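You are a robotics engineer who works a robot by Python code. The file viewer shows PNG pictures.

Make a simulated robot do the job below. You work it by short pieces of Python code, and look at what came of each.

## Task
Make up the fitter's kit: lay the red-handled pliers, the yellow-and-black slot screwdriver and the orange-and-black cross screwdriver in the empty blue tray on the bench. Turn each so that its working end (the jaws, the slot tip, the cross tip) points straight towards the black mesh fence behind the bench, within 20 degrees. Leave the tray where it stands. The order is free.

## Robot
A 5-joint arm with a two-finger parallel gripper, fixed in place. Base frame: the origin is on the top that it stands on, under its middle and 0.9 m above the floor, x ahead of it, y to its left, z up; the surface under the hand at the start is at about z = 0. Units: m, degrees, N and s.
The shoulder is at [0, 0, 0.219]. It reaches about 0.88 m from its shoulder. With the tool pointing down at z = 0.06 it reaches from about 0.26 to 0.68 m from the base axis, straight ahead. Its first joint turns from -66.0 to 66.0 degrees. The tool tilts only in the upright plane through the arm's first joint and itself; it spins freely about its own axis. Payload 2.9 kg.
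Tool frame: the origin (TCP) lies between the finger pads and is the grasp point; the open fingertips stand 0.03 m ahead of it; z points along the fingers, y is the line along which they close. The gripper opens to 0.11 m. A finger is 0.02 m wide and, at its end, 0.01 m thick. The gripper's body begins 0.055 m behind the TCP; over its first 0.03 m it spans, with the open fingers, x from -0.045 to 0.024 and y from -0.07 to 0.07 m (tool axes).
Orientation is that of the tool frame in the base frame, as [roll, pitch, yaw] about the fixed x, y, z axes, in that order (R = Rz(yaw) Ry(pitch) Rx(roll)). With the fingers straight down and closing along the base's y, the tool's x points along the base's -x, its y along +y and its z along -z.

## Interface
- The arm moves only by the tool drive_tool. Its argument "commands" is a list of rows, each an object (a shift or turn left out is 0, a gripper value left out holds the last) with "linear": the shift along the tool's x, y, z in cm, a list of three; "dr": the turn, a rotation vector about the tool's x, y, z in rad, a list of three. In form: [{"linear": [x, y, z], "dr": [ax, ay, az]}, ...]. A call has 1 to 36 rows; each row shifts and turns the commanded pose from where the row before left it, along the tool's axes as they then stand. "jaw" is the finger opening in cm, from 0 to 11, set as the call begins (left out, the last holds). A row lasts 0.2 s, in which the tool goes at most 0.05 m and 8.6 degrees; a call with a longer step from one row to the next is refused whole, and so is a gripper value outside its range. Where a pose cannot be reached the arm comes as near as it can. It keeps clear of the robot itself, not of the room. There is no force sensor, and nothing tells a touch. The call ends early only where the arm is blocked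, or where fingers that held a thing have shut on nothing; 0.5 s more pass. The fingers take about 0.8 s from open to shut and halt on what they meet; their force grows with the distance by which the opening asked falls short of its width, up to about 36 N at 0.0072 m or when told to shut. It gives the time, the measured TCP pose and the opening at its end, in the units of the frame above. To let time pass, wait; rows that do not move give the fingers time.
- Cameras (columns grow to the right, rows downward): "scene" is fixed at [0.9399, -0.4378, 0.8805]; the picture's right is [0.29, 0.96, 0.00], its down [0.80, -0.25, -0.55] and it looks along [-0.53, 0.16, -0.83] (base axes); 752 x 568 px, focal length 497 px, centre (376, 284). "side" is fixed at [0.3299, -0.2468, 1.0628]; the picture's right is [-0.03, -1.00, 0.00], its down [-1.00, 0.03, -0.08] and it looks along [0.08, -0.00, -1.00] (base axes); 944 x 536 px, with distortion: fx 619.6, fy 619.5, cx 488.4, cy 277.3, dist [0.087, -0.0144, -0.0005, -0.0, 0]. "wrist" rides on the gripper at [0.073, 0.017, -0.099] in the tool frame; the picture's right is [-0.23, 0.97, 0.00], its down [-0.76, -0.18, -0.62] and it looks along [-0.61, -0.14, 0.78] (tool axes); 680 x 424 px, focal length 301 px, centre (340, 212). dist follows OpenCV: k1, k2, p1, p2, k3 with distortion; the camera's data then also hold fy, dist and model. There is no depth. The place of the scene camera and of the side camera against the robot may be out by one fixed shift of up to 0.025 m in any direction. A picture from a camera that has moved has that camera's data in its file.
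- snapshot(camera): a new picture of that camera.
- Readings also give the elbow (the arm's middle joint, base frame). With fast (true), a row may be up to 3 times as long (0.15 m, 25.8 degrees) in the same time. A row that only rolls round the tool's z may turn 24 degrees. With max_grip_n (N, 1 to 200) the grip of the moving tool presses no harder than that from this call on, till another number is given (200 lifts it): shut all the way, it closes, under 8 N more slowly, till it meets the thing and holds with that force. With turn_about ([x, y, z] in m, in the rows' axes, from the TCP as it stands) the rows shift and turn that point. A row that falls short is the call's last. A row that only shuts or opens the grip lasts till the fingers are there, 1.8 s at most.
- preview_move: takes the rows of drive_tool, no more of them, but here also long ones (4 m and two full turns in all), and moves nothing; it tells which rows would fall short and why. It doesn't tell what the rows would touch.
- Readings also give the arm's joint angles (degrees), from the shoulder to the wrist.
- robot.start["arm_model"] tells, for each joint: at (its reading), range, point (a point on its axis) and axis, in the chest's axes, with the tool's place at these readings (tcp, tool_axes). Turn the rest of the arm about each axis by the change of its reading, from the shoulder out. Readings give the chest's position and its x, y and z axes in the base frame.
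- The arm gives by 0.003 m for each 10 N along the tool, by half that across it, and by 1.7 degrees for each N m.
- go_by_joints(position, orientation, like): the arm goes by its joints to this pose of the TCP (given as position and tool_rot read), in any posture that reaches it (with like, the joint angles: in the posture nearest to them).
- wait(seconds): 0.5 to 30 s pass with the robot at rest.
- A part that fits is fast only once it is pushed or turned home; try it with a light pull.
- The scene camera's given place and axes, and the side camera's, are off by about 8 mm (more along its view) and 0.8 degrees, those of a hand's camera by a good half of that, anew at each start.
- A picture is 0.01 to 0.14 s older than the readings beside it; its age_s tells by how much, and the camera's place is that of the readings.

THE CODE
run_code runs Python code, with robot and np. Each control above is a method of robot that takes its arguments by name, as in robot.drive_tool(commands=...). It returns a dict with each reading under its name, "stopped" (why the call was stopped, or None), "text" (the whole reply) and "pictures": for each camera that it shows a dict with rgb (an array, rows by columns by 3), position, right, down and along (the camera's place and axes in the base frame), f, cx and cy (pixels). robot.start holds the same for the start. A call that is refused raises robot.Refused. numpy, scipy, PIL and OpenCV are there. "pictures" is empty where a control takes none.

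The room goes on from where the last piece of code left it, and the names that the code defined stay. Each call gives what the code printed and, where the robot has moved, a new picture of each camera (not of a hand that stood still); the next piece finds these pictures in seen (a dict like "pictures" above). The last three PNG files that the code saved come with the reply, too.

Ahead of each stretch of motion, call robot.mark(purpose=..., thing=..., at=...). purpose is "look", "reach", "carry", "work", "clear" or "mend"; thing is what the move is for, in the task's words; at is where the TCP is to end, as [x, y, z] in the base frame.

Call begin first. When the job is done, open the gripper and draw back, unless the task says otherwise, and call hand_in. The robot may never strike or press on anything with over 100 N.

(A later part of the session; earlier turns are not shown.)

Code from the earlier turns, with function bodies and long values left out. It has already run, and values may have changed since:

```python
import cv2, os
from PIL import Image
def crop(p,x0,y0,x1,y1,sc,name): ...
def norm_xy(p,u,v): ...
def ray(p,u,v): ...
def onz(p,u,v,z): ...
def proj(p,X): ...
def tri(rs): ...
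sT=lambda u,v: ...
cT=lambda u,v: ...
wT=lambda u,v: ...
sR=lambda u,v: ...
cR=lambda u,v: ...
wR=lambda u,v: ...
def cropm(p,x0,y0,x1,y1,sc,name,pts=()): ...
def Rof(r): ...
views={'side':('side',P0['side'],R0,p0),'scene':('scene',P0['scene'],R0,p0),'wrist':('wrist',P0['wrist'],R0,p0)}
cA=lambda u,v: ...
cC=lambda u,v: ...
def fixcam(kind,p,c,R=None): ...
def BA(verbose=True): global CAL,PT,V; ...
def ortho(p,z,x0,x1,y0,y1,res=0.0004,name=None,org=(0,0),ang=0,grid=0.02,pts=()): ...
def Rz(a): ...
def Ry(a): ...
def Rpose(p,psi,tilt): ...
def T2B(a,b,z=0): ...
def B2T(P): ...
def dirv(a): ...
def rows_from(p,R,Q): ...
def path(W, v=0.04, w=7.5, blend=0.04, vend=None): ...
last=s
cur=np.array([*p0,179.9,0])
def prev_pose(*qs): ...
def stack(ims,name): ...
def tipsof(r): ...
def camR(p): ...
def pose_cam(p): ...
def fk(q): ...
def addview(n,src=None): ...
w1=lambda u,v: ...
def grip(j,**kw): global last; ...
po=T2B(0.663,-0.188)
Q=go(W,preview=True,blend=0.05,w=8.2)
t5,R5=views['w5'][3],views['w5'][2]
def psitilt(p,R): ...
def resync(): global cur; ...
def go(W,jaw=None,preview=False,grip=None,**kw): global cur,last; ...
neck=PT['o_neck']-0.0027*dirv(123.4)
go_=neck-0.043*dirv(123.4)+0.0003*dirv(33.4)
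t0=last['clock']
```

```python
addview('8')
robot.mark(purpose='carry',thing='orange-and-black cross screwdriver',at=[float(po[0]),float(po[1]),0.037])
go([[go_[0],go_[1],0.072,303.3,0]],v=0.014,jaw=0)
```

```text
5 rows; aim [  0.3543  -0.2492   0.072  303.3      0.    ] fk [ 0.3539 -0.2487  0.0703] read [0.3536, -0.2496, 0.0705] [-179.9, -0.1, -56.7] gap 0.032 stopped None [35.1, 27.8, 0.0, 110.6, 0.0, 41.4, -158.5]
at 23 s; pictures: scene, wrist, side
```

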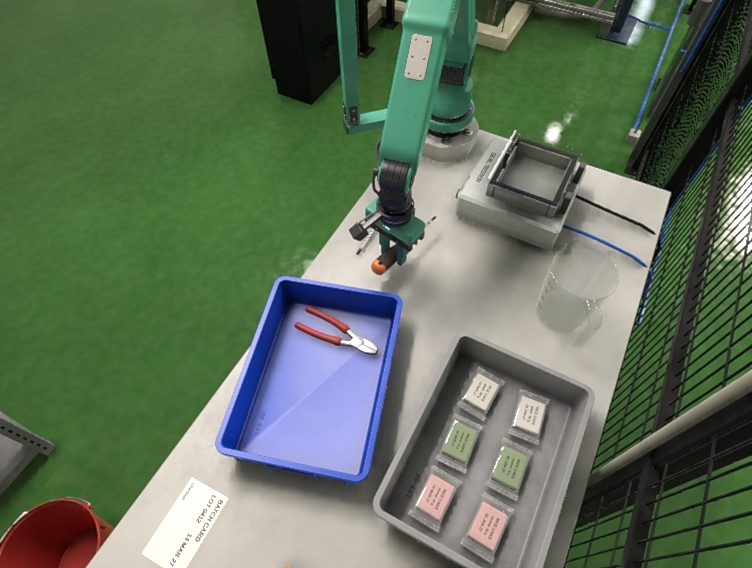

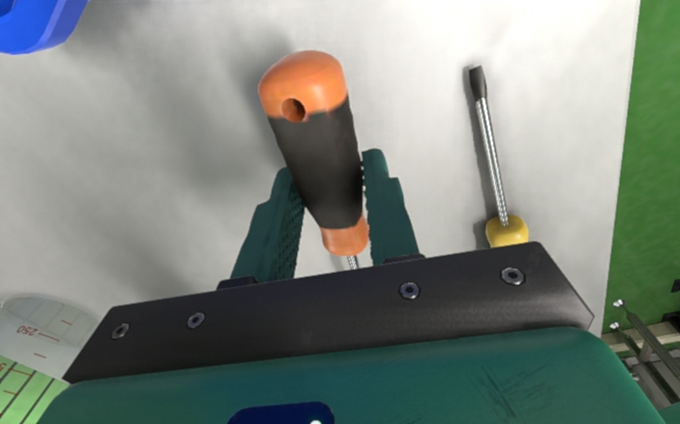

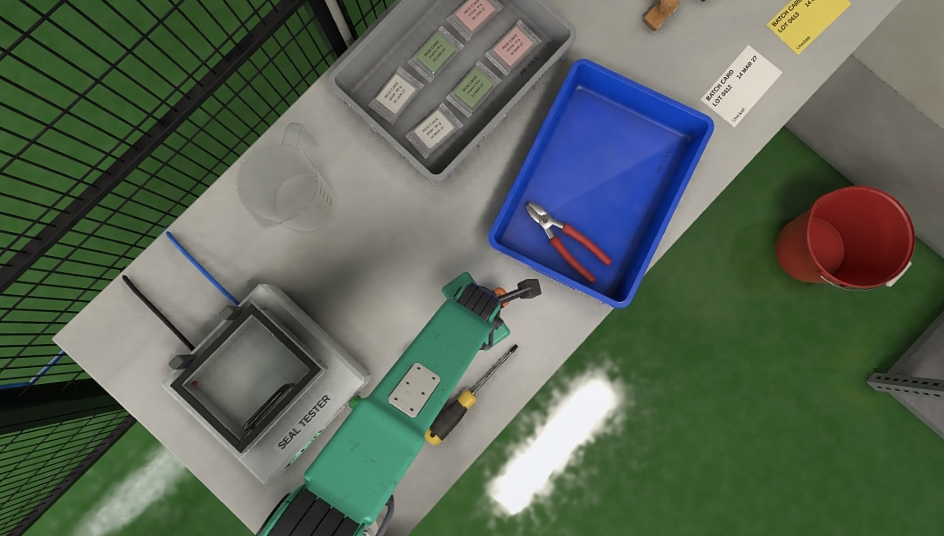

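```python
po=T2B(0.665,-0.1795)
robot.mark(purpose='carry',thing='orange-and-black cross screwdriver',at=[float(po[0]),float(po[1]),0.036])
go([[go_[0],go_[1],0.135,303.3,0],[po[0],po[1],0.135,222,8],[po[0],po[1],0.108,222,7.5]],blend=0.04,w=7.5,v=0.03)
```

```text
16 rows; aim [  0.5029  -0.4707   0.108  222.       7.5   ] fk [ 0.5014 -0.4708  0.1069] read [0.5024, -0.4703, 0.1068] [-172.6, 0.5, -137.9] gap 0.032 stopped None [43.2, 65.5, 0.0, 34.0, 0.0, 73.0, -85.2]
at 27 s; pictures: scene, wrist, side
```

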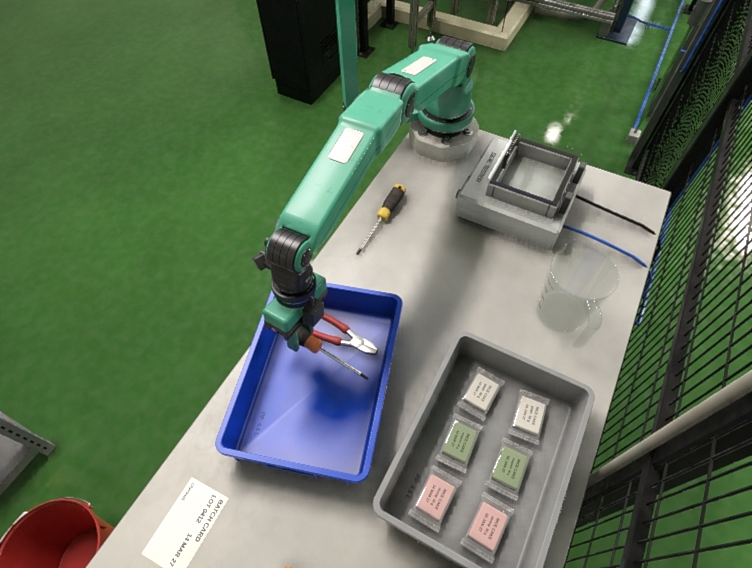

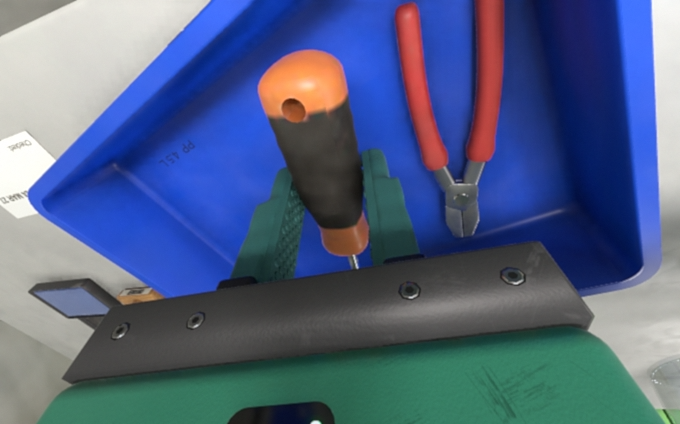

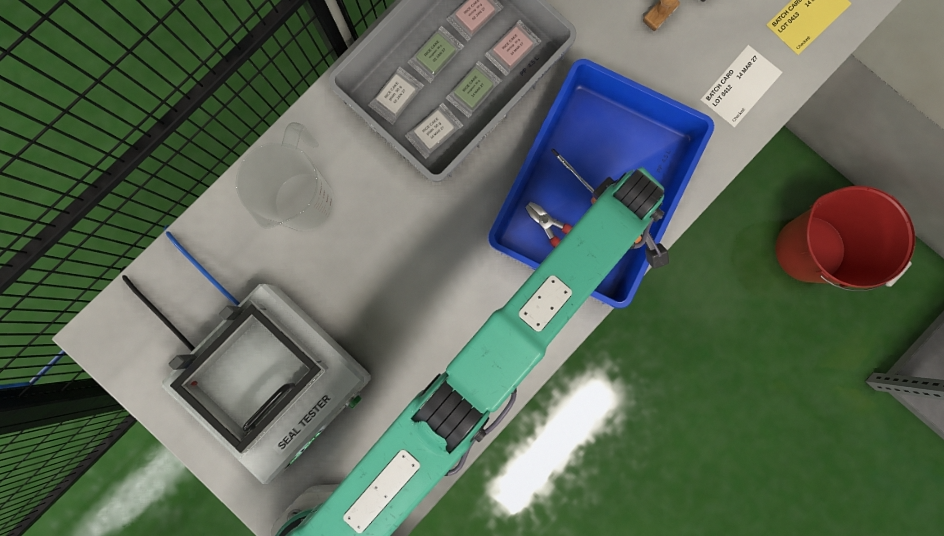

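```python
addview('9'); t,R=views['w9'][3],views['w9'][2]; print(t)
tip=t+R@np.array([-.145,0,.028]); butt=t+R@np.array([.059,0,.015])
print(B2T(tip),B2T(butt))
cropm(V['s9'],520,120,690,280,6,'a.png',[tip,butt]); cropm(V['c9'],270,300,410,410,7,'b.png',[tip])
rim=[T2B(a,b,.07) for a in np.arange(.56,.87,.02) for b in(-.2575,-.0225)]
flo=[T2B(a,b,.003) for a in np.arange(.56,.87,.02) for b in(-.249,-.031)]
cropm(V['w9'],0,0,680,424,2,'c.png',rim+flo+[butt])
```

```text
[ 0.5011 -0.4707  0.1079]
[ 0.7166 -0.0451  0.0817] [ 0.6452 -0.2363  0.0923]
at 27 s; pictures: a.png, b.png, c.png
```

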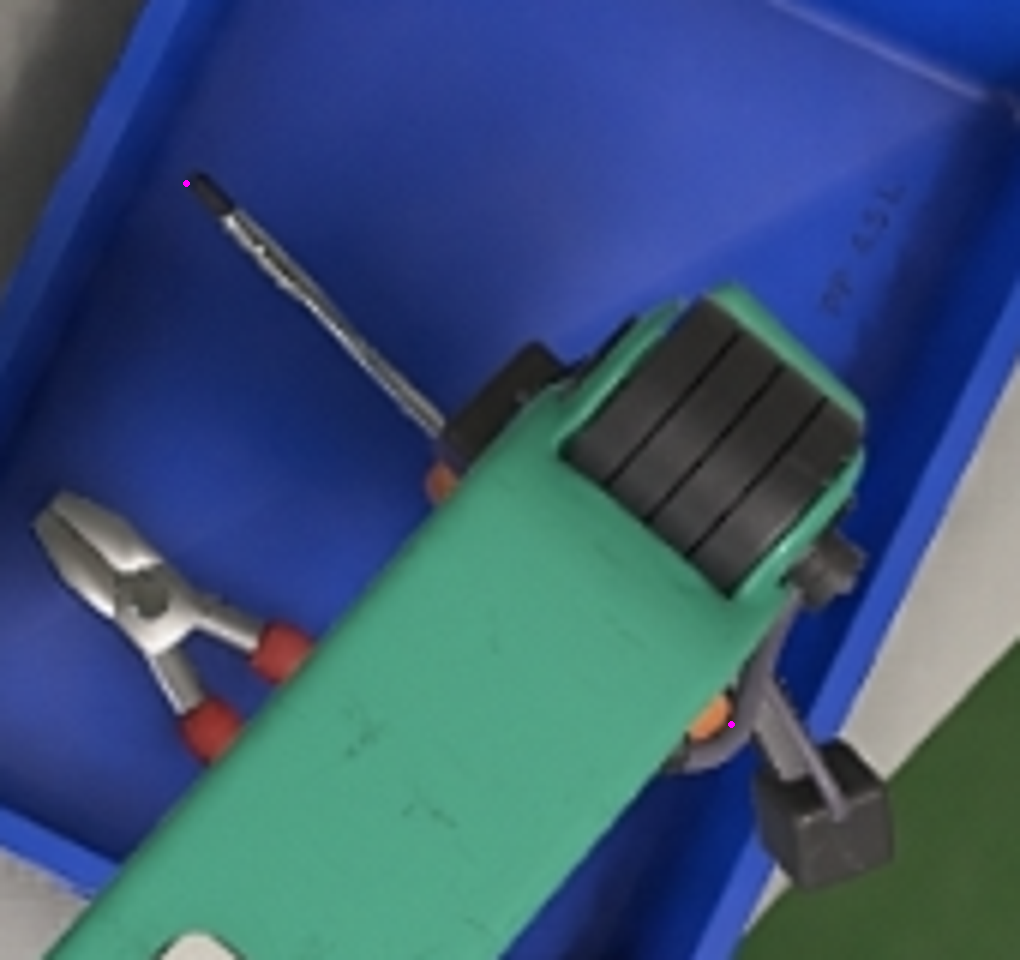

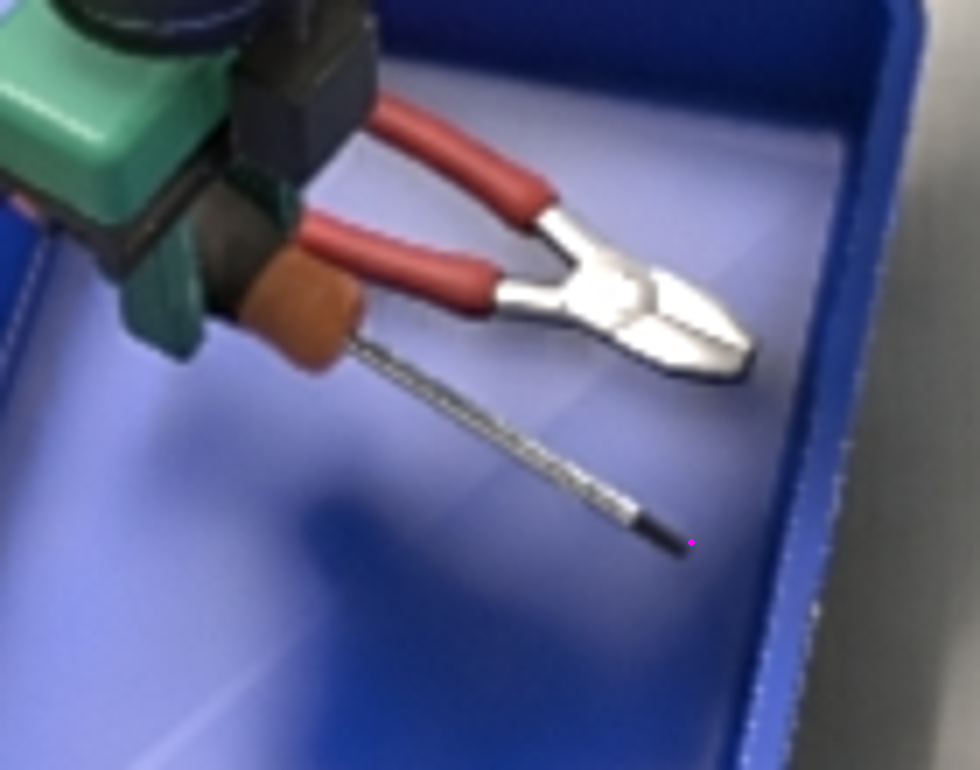

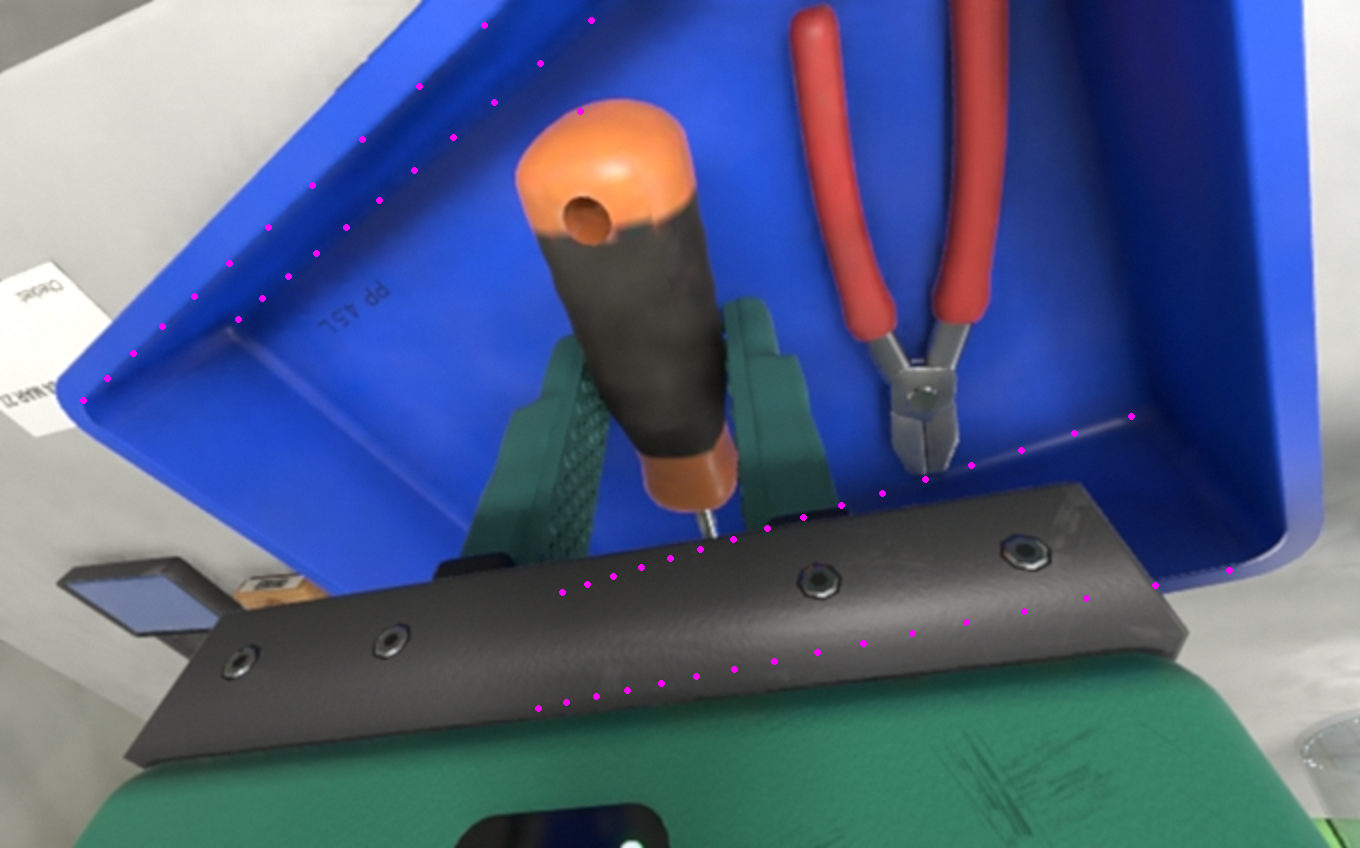

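```python
go([[po[0],po[1],0.0355,222.5,6]],v=0.025)
```

```text
5 rows; aim [  0.5029  -0.4707   0.0355 222.5      6.    ] fk [ 0.5029 -0.4707  0.0372] read [0.5026, -0.4696, 0.0371] [-174.1, 0.5, -137.4] gap 0.032 stopped None [43.1, 71.9, 0.0, 33.1, 0.0, 69.1, -85.6]
at 28 s; pictures: scene, wrist, side
```

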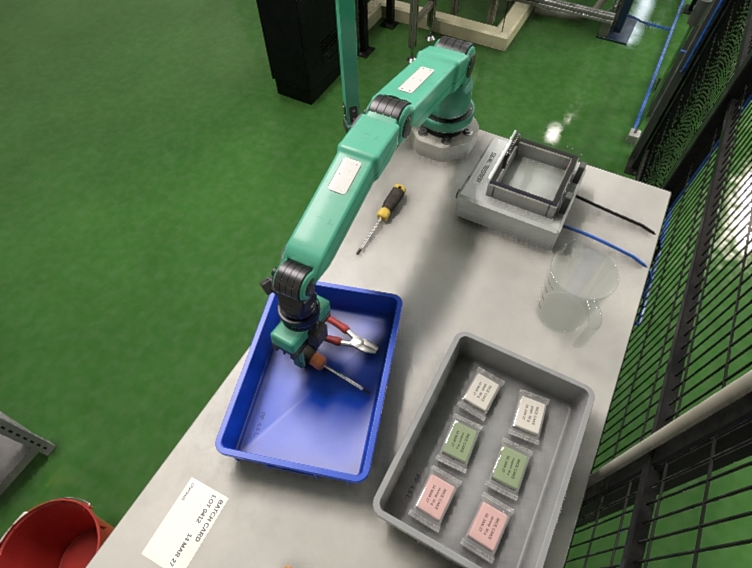

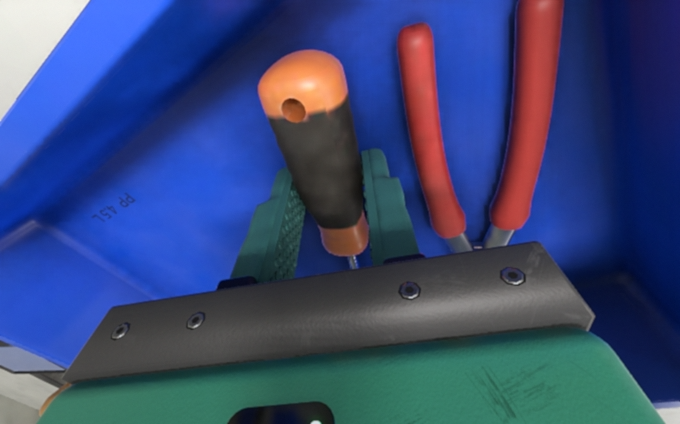

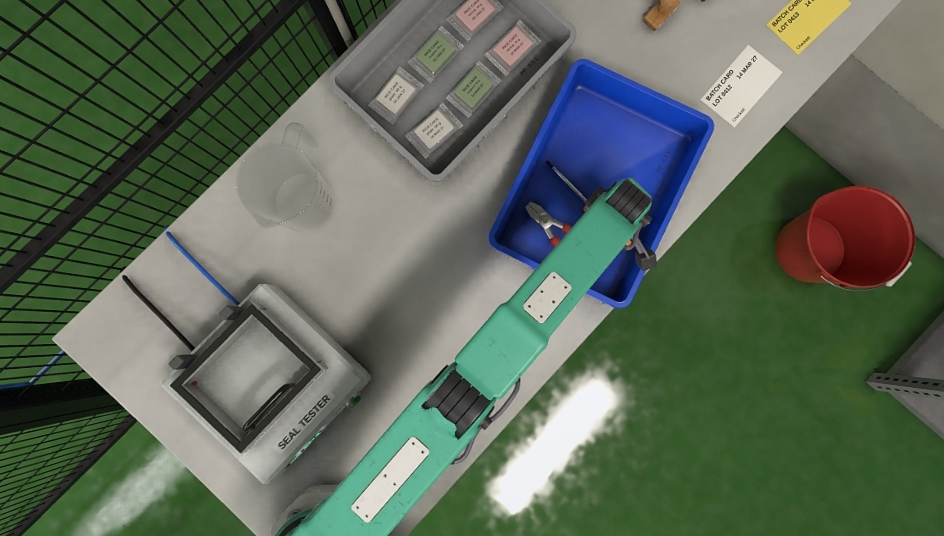

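```python
print('post',onz(V['scene'],350,126,0.08))
gy=PT['y_neck']-0.044*dirv(-44.8)+0.0005*dirv(45.2)
robot.mark(purpose='clear',thing='orange-and-black cross screwdriver',at=[float(po[0]),float(po[1]),0.036])
grip(4.3)
up=po-0.011*po/np.linalg.norm(po)
robot.mark(purpose='reach',thing='yellow-and-black slot screwdriver',at=[float(gy[0]),float(gy[1]),0.033])
go([[up[0],up[1],0.14,222.5,6],[gy[0],gy[1],0.14,135.2,0],[gy[0],gy[1],0.088,135.2,0]],blend=0.05,w=8,v=0.042)
```

```text
post [-0.0217 -0.239   0.08  ]
fk [ 0.5026 -0.4704  0.036 ] read [0.5025, -0.4696, 0.0366] gap 0.0432 stopped None
16 rows; aim [  0.191   -0.2052   0.088  135.2      0.    ] fk [ 0.1903 -0.204   0.0898] read [0.1901, -0.2027, 0.0897] [180.0, -0.1, 135.3] gap 0.0431 stopped None [47.0, 5.7, 0.0, 139.8, 0.0, 34.6, -2.3]
at 33 s; pictures: scene, wrist, side
```

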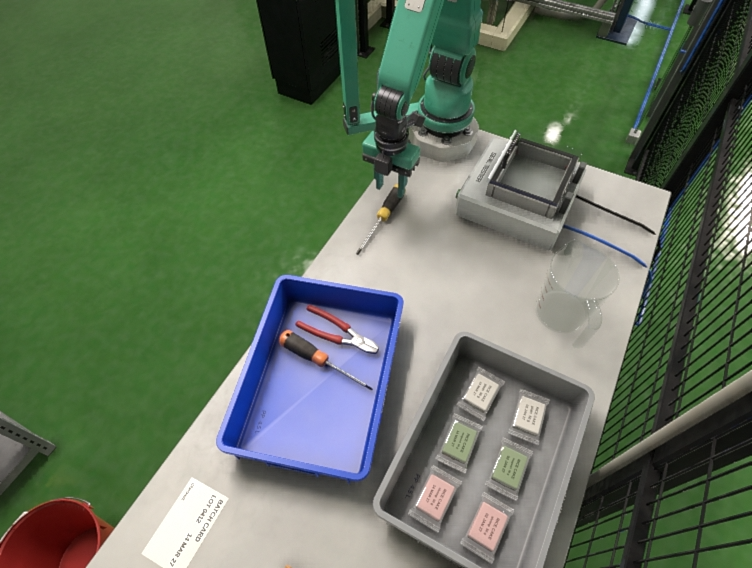

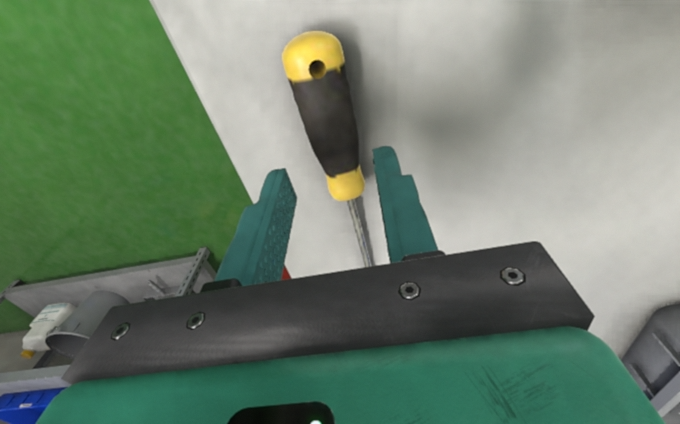

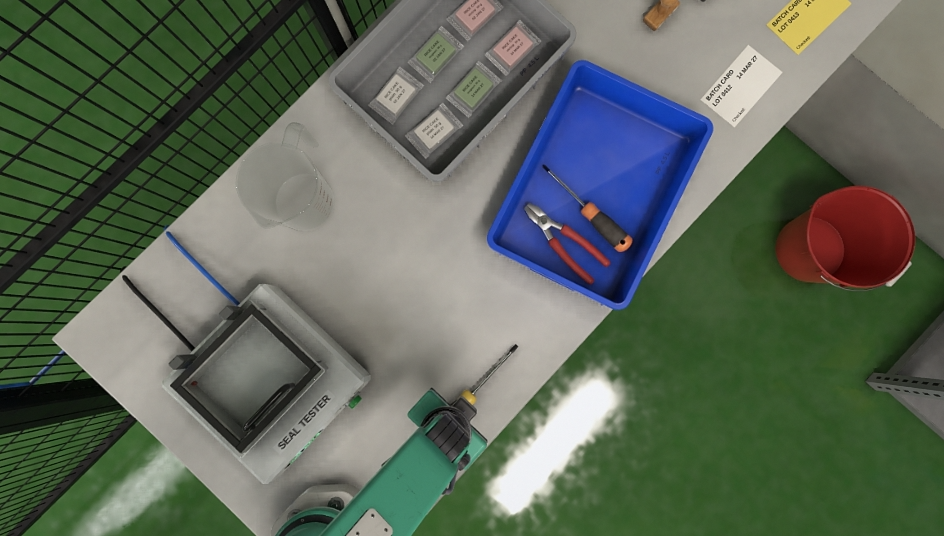

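```python
addview('10'); print(views['w10'][3])
def hstack(ims,name):
    W=sum(i.size[0] for i in ims);H=max(i.size[1] for i in ims)
    o=Image.new('RGB',(W,H));x=0
    for i in ims:o.paste(i,(x,0));x+=i.size[0]
    o.save(name)
def trayfit(p,z=0.069):
    res=0.0005;x0,x1,y0,y1=0.50,0.92,-0.30,0.02
    a=np.array(ortho(p,z,x0,x1,y0,y1,res=res,ang=-28,grid=0)).astype(float)
    m=((a[...,2]-a[...,0])>55).astype(np.uint8)
    c=max(cv2.findContours(m,cv2.RETR_EXTERNAL,cv2.CHAIN_APPROX_NONE)[0],key=cv2.contourArea)[:,0]
    A=x0+c[:,0]*res;B=y1-c[:,1]*res
    out={}
    for n,sel in(('top',(B>-.1)&(A>.6)&(A<.84)),('bot',(B<-.2)&(A>.6)&(A<.84))):
        k=np.polyfit(A[sel]-.72,B[sel],1); out[n]=(round(k[1],4),round(np.degrees(k[0]),2))
    for n,sel in(('near',(A<.6)&(B>-.23)&(B<-.05)),('far',(A>.8)&(B>-.23)&(B<-.05))):
        out[n]=round(np.median(A[sel]),4)
    return out
for v in('s1','s4','s10','c1','c4','c10'): print(v,trayfit(V[v]))
ortho(V['s10'],0.014,0.52,0.90,-0.29,0.01,name='a.png',ang=-28)
ortho(V['c10'],0.014,0.52,0.90,-0.29,0.01,name='b.png',ang=-28)
ortho(V['w10'],0.015,-0.12,0.10,-0.05,0.05,res=0.0002,org=PT['y_neck'][:2],ang=-44.8,grid=0.01,name='c.png',pts=[gy])
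```

```text
[ 0.1906 -0.2035  0.0903]
s1 {'top': (np.float64(-0.0134), np.float64(-0.12)), 'bot': (np.float64(-0.2665), np.float64(-0.0)), 'near': np.float64(0.534), 'far': np.float64(0.8825)}
s4 {'top': (np.float64(-0.0133), np.float64(-0.12)), 'bot': (np.float64(-0.2665), np.float64(-0.01)), 'near': np.float64(0.534), 'far': np.float64(0.8825)}
s10 {'top': (np.float64(-0.0128), np.float64(-0.37)), 'bot': (np.float64(-0.2659), np.float64(-0.3)), 'near': np.float64(0.5305), 'far': np.float64(0.8795)}
c1 {'top': (np.float64(-0.0133), np.float64(-0.03)), 'bot': (np.float64(-0.2653), np.float64(0.29)), 'near': np.float64(0.5365), 'far': np.float64(0.8845)}
c4 {'top': (np.float64(-0.0133), np.float64(-0.05)), 'bot': (np.float64(-0.2653), np.float64(0.29)), 'near': np.float64(0.5365), 'far': np.float64(0.8845)}
c10 {'top': (np.float64(-0.0126), np.float64(-0.33)), 'bot': (np.float64(-0.2646), np.float64(0.03)), 'near': np.float64(0.5335), 'far': np.float64(0.8815)}
at 33 s; pictures: a.png, b.png, c.png
```

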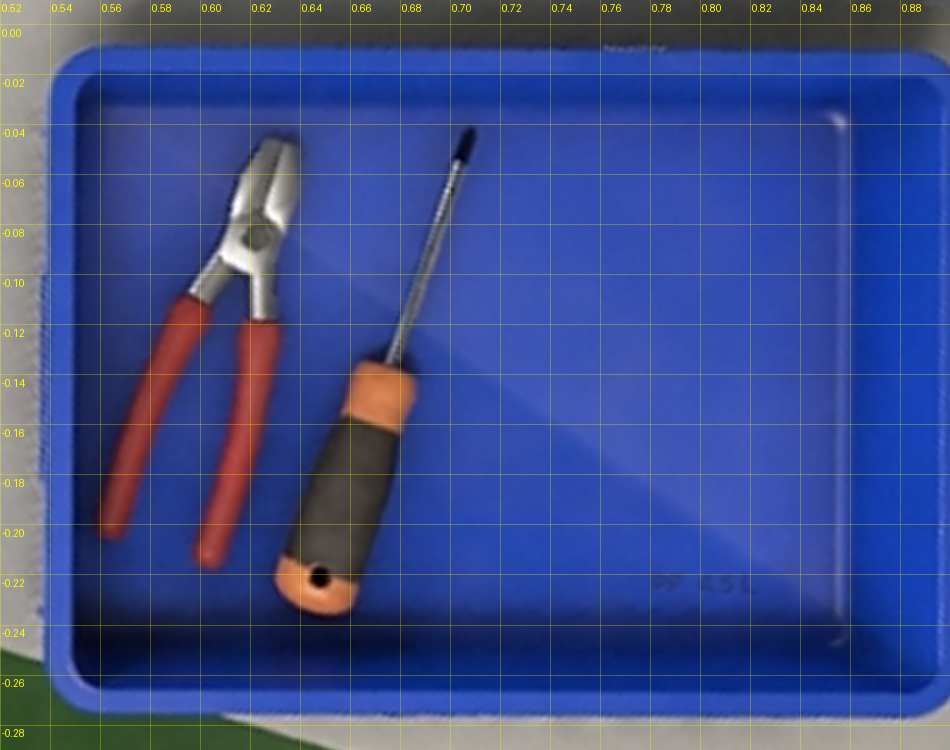

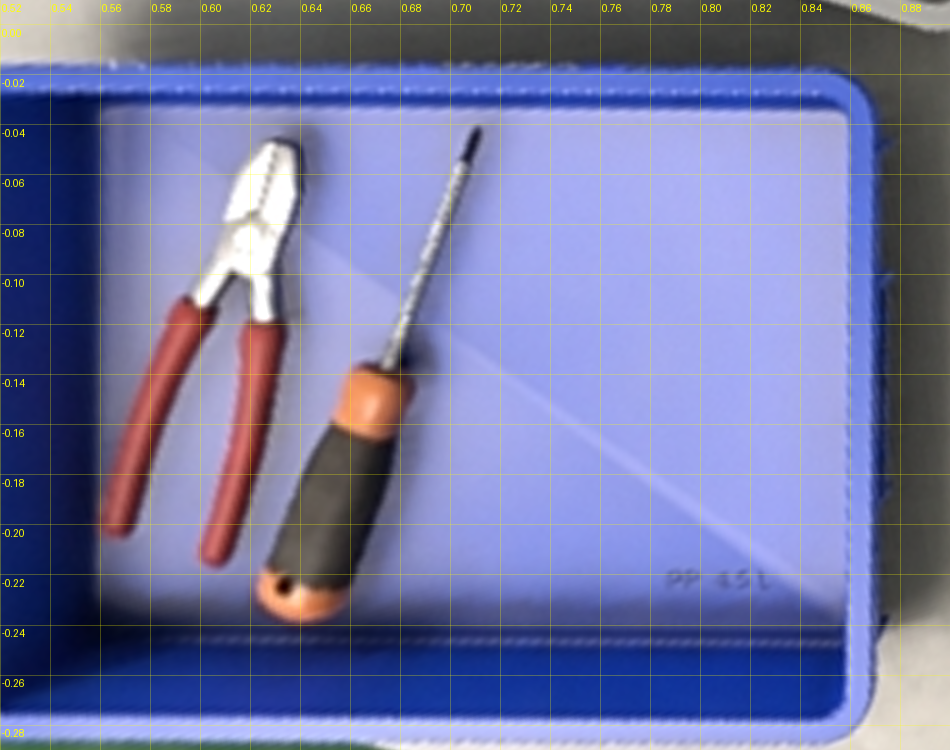

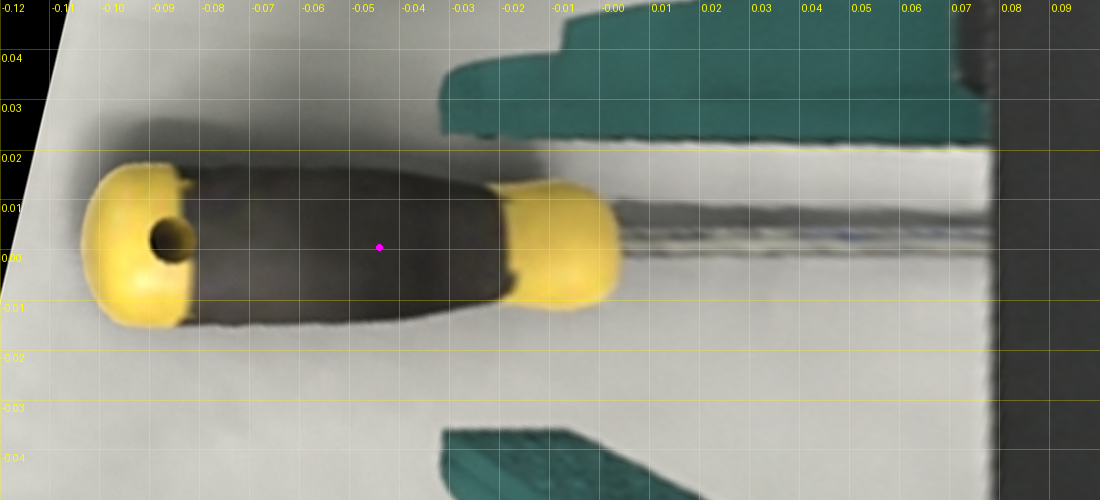

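```python
def ontool(v,uv,x):
    o,d=ray(V[v],*uv);R,t=views[v][2],views[v][3];o=R.T@(o-t);d=R.T@d
    return o+d*(x-o[0])/d[0]
for uv in[(901,217),(1010,212),(1062,340),(1130,341),(1195,470)]: print(ontool('w1',w1(*uv),0.0095))
gy=PT['y_neck']-0.043*dirv(-44.8)+0.001*dirv(45.2)
go([[gy[0],gy[1],0.0325,135.4,0]],jaw=5.4,v=0.02)
if last['stopped'] is None: grip(0)
```

```text
[0.0095 0.0352 0.0297]
[0.0095 0.0446 0.0261]
[0.0095 0.0438 0.0032]
[0.0095 0.0485 0.0012]
[ 0.0095  0.0482 -0.0163]
5 rows; aim [  0.192   -0.2056   0.0325 135.4      0.    ] fk [ 0.1904 -0.2049  0.0328] read [0.1898, -0.205, 0.0324] [180.0, -0.2, 135.3] gap 0.0545 stopped None [47.1, 16.4, 0.0, 141.2, 0.0, 22.6, -2.4]
fk [ 0.191  -0.2055  0.033 ] read [0.19, -0.2051, 0.0324] gap 0.032 stopped None
at 35 s; pictures: scene, wrist, side
```

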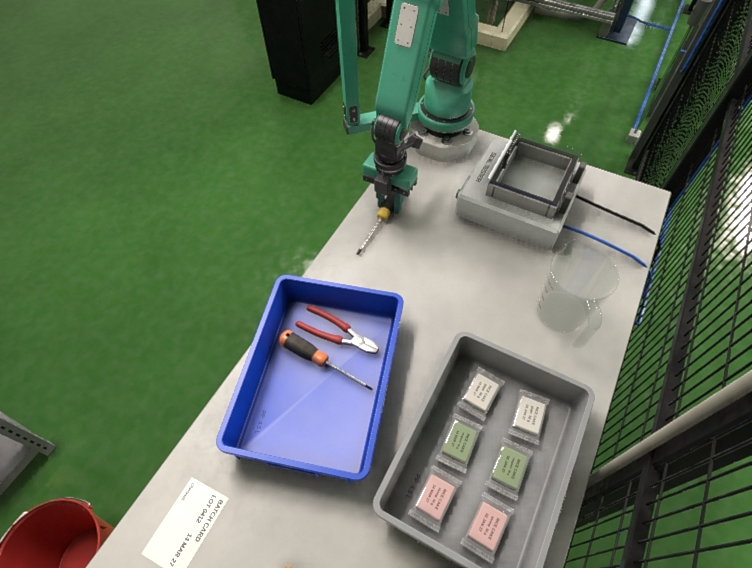

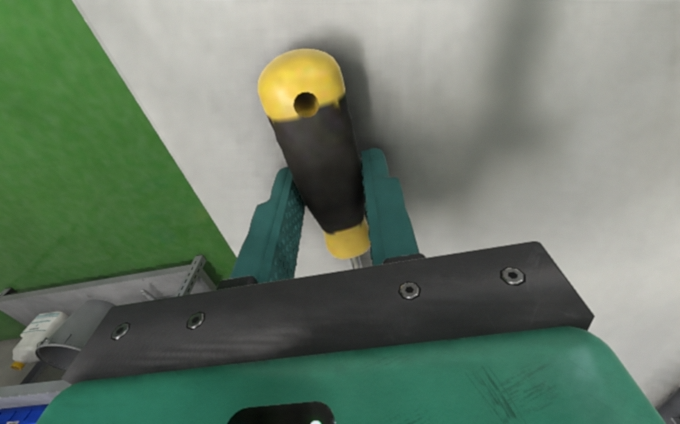

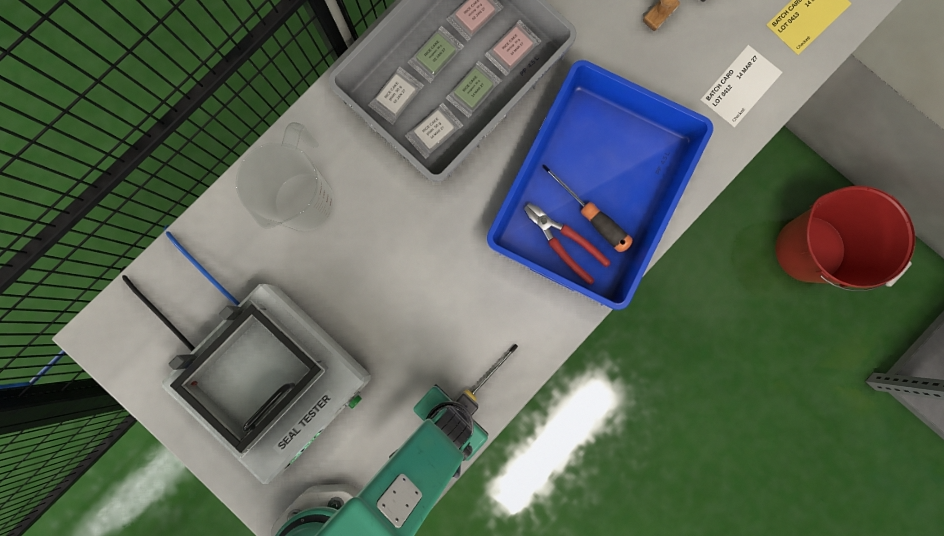

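```python
addview('11')
def path(W,v=0.04,w=7.5,blend=0.04,ramp=2.5):
    W=[np.array(q,float) for q in W]; D=[W[0]]
    for i in range(1,len(W)-1):
        a,b,c=W[i-1],W[i],W[i+1]
        fa=min(0.5,blend/np.linalg.norm((a-b)[:3])); fc=min(0.5,blend/np.linalg.norm((c-b)[:3]))
        A=b+(a-b)*fa; C=b+(c-b)*fc
        D+=list(np.linspace(D[-1],A,40)[1:])
        D+=[(1-t)**2*A+2*t*(1-t)*b+t*t*C for t in np.linspace(0,1,30)[1:]]
    D+=list(np.linspace(D[-1],W[-1],40)[1:]); D=np.array(D)
    d=np.diff(D,axis=0); c=np.maximum(np.linalg.norm(d[:,:3],axis=1)/v,np.linalg.norm(d[:,3:],axis=1)/w)+1e-9
    S=np.r_[0,np.cumsum(c)]; n=2
    while True:
        i=np.arange(n); sp=np.minimum(1,np.minimum((i+1)/ramp,(n-i)/3.5))
        if sp.sum()>=S[-1]: break
        n+=1
    ss=np.cumsum(sp)/sp.sum()*S[-1]
    return np.stack([np.interp(ss,S,D[:,k]) for k in range(5)],1)
hc=T2B(0.7165,-0.1825); er=hc/np.linalg.norm(hc); py=hc-0.005*er; hv=py-0.011*er
W=[[gy[0],gy[1],0.135,135.4,0],[hv[0],hv[1],0.135,219.5,16.5],[hv[0],hv[1],0.11,219.5,16.5]]
kw=dict(blend=0.05,v=0.035,ramp=6)
Q=path([cur]+W,**kw)
tx=robot.preview_move(commands=rows_from(cur[:3],Rpose(cur[:3],*cur[3:]),list(Q)+[np.array([py[0],py[1],0.042,219.5,16.5])]))['text']; print(tx)
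if 'every row' in tx:
    robot.mark(purpose='carry',thing='yellow-and-black slot screwdriver',at=[float(py[0]),float(py[1]),0.042])
    go(W,jaw=0,**kw)
```

```text
every row is in reach
20 rows; aim [  0.5351  -0.4867   0.11   219.5     16.5   ] fk [ 0.5339 -0.4875  0.1085] read [0.535, -0.4883, 0.1076] [-163.9, 2.3, -140.3] gap 0.032 stopped None [42.4, 68.0, 0.0, 29.9, 0.0, 65.9, -81.8]
at 39 s; pictures: scene, wrist, side
```

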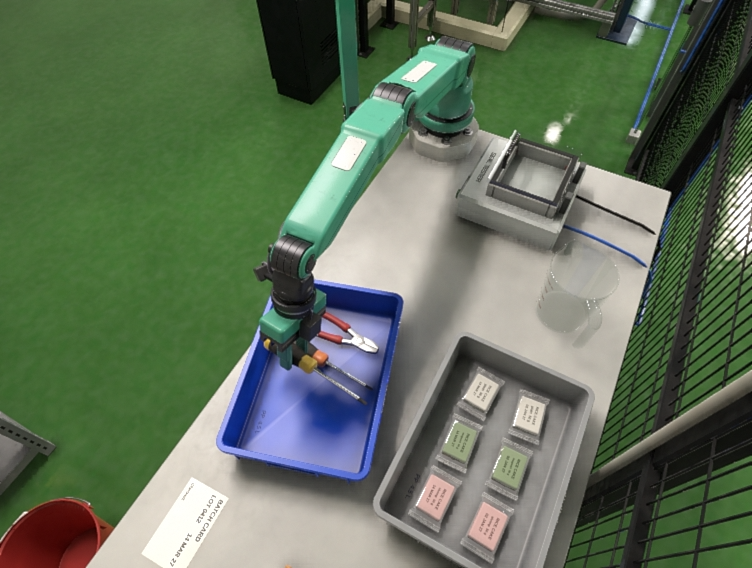

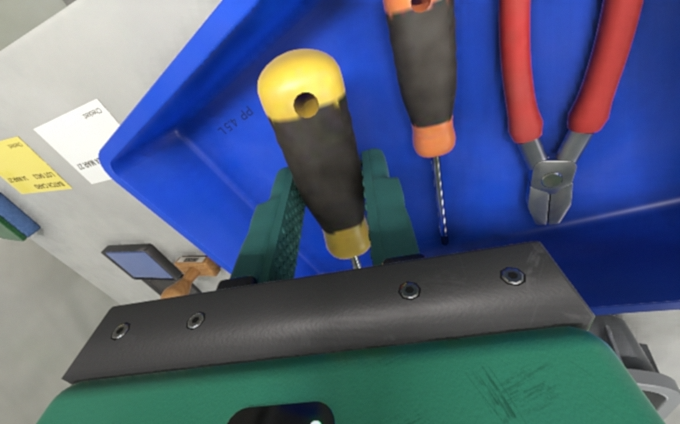

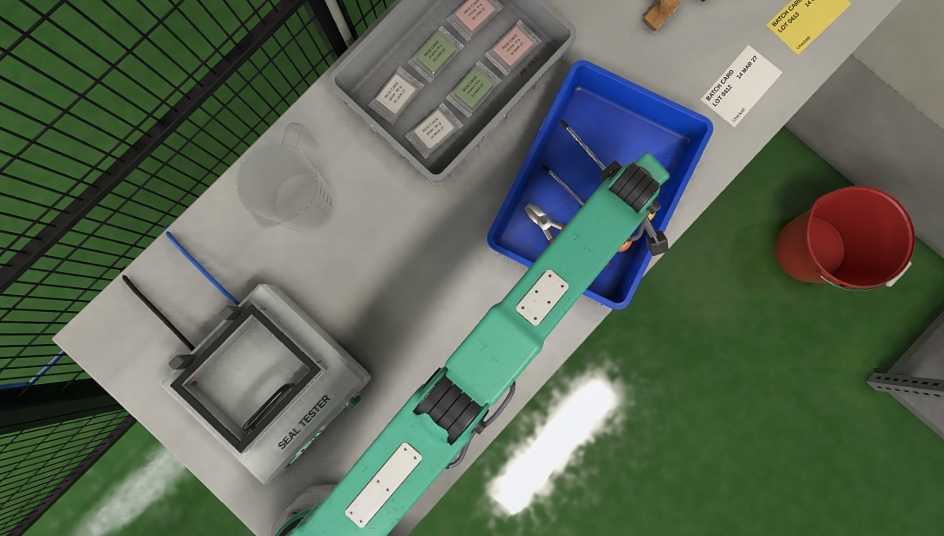

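```python
addview('12'); t,R=views['w12'][3],views['w12'][2]; print(t)
Tt=np.array([-.154,0,.028]);Tb=np.array([.0605,0,.015])
tip=t+R@Tt; butt=t+R@Tb
print(B2T(tip),B2T(butt))
tf=np.array([py[0],py[1],0.042]);Rf=Rpose(tf,219.5,16.5)
print('final',B2T(tf+Rf@Tt),B2T(tf+Rf@Tb))
for n,T in dict(fin1=[.01,.0305,.03],fin2=[-.01,.0305,.03],b1=[.024,.07,-.055],b2=[.024,-.07,-.055],b3=[-.045,.07,-.055],cam=[.085,.03,-.08]).items(): print(n,B2T(tf+Rf@np.array(T)))
cropm(V['s12'],520,100,690,260,6,'a.png',[tip,butt]); cropm(V['c12'],250,310,400,430,7,'b.png',[tip,butt])
ortho(V['w12'],0.016,0.52,0.90,-0.29,0.01,name='c.png',ang=-28,pts=[tf+Rf@np.array([x,.0305,.017]) for x in(-.01,.01)])
```

```text
[ 0.5337 -0.4857  0.1084]
[ 0.7652 -0.0378  0.0879] [ 0.6804 -0.2352  0.0915]
final [ 0.7774 -0.0407  0.0214] [ 0.693  -0.2383  0.0252]
fin1 [ 0.6892 -0.1813  0.0043]
fin2 [ 0.6967 -0.1628  0.0051]
b1 [ 0.6256 -0.1735  0.0741]
b2 [ 0.7494 -0.2257  0.1134]
b3 [ 0.6516 -0.1097  0.0769]
cam [ 0.6311 -0.2431  0.1068]
at 39 s; pictures: a.png, b.png, c.png
```

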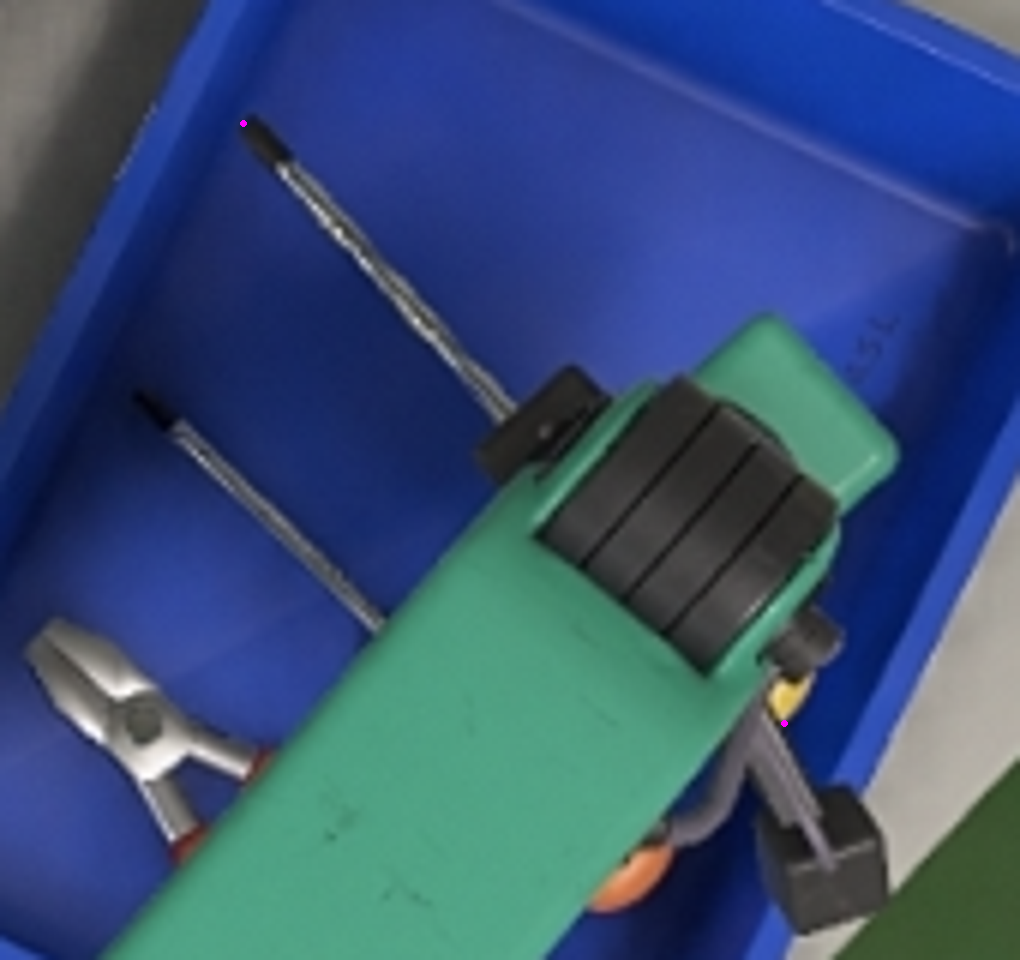

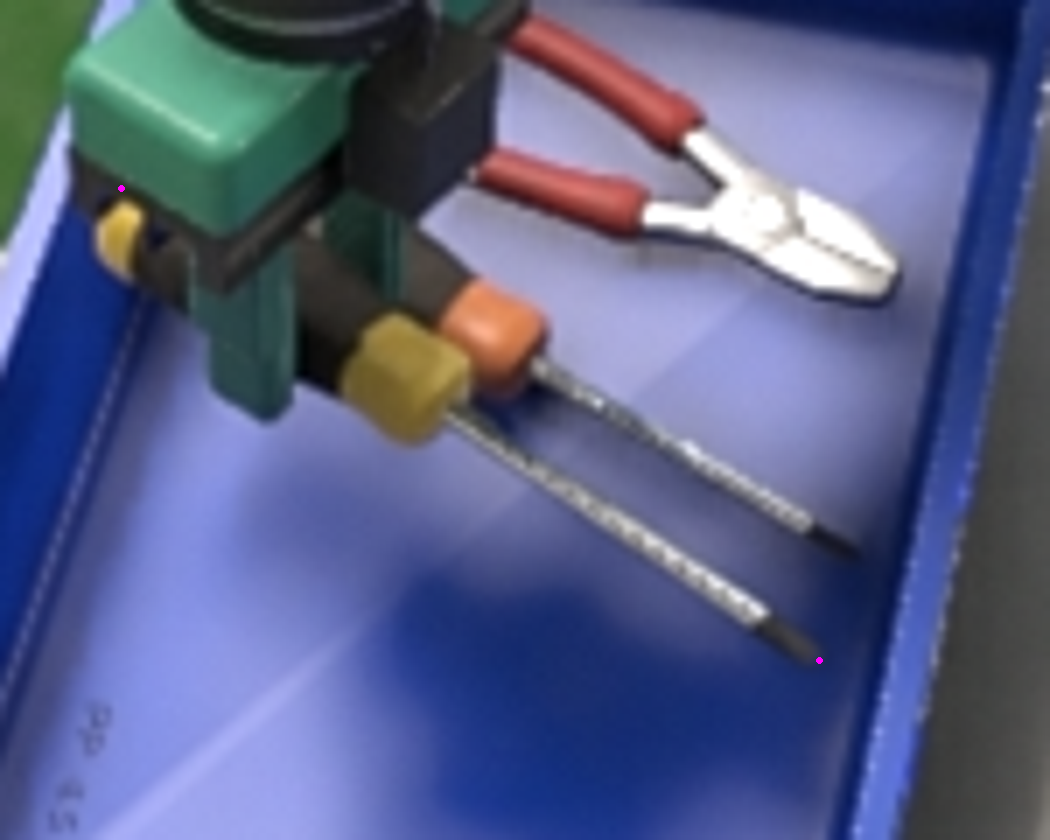

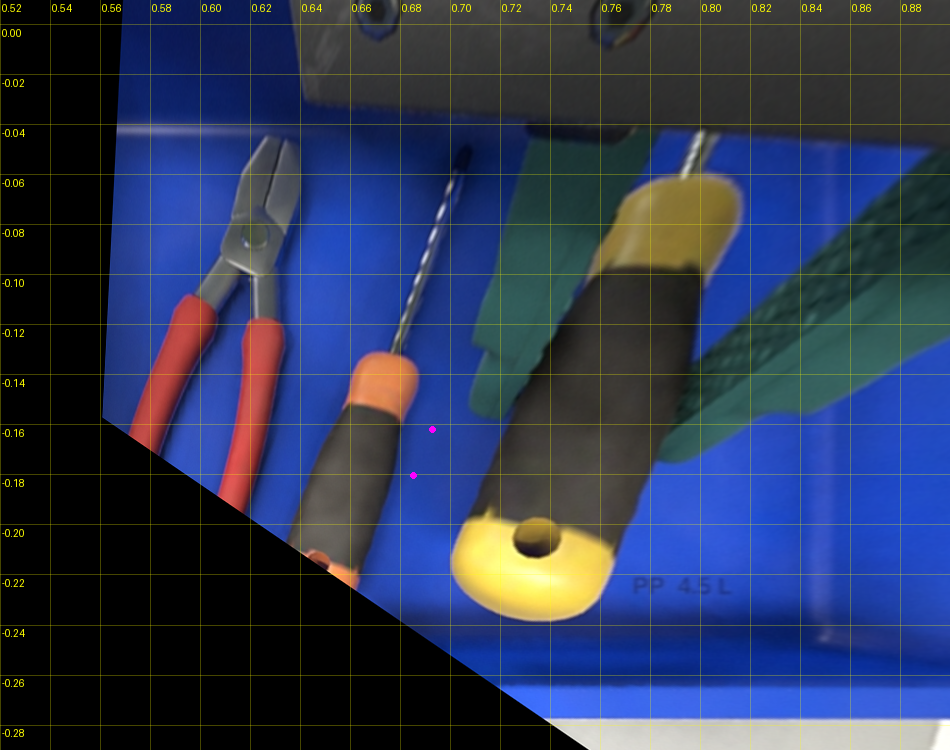

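```python
go([[py[0],py[1],0.0422,219.8,16.3]],v=0.02)
```

```text
6 rows; aim [  0.5433  -0.4941   0.0422 219.8     16.3   ] fk [ 0.542  -0.4932  0.0407] read [0.5423, -0.4928, 0.0414] [-164.0, 2.2, -139.9] gap 0.032 stopped None [42.3, 76.8, 0.0, 23.9, 0.0, 63.2, -82.1]
at 41 s; pictures: scene, wrist, side
```

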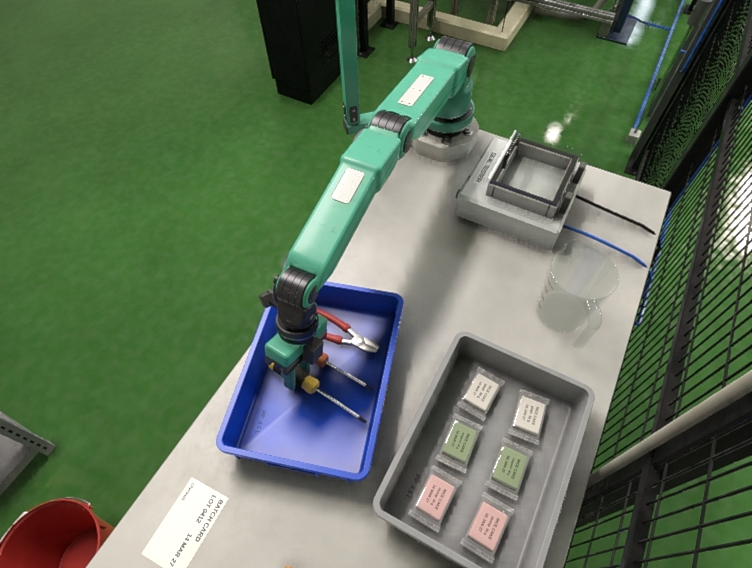

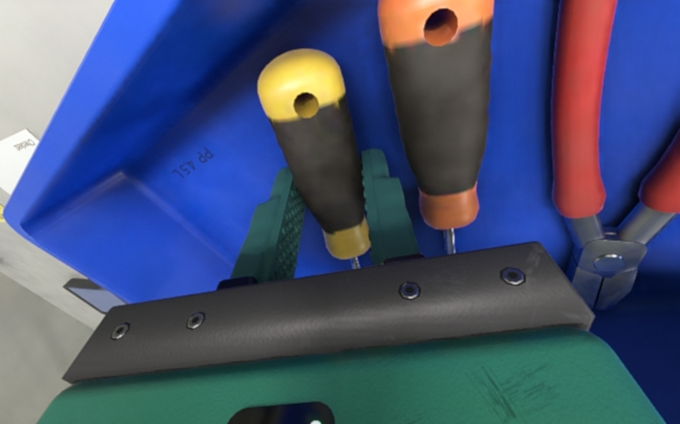

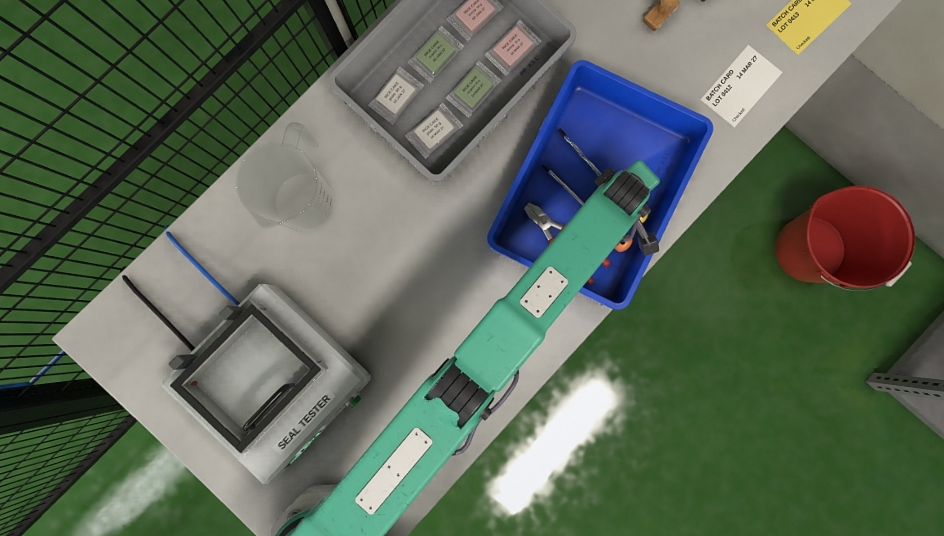

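```python
end=0.51*er
robot.mark(purpose='clear',thing='yellow-and-black slot screwdriver',at=[float(end[0]),float(end[1]),0.23])
grip(4.0)
up=py-0.10*np.tan(np.radians(16.3))*er
go([[up[0],up[1],0.142,219.8,16.3],[end[0],end[1],0.23,219.8,0]],blend=0.05,v=0.04,ramp=5)
```

```text
fk [ 0.5418 -0.493   0.0407] read [0.542, -0.4926, 0.0414] gap 0.04 stopped None
12 rows; aim [  0.3773  -0.3432   0.23   219.8      0.    ] fk [ 0.3764 -0.3425  0.2291] read [0.3752, -0.3435, 0.2285] [-179.9, 0.0, -140.2] gap 0.04 stopped None [42.3, 26.3, 0.0, 82.3, 0.0, 71.2, -82.1]
at 45 s; pictures: scene, wrist, side
```

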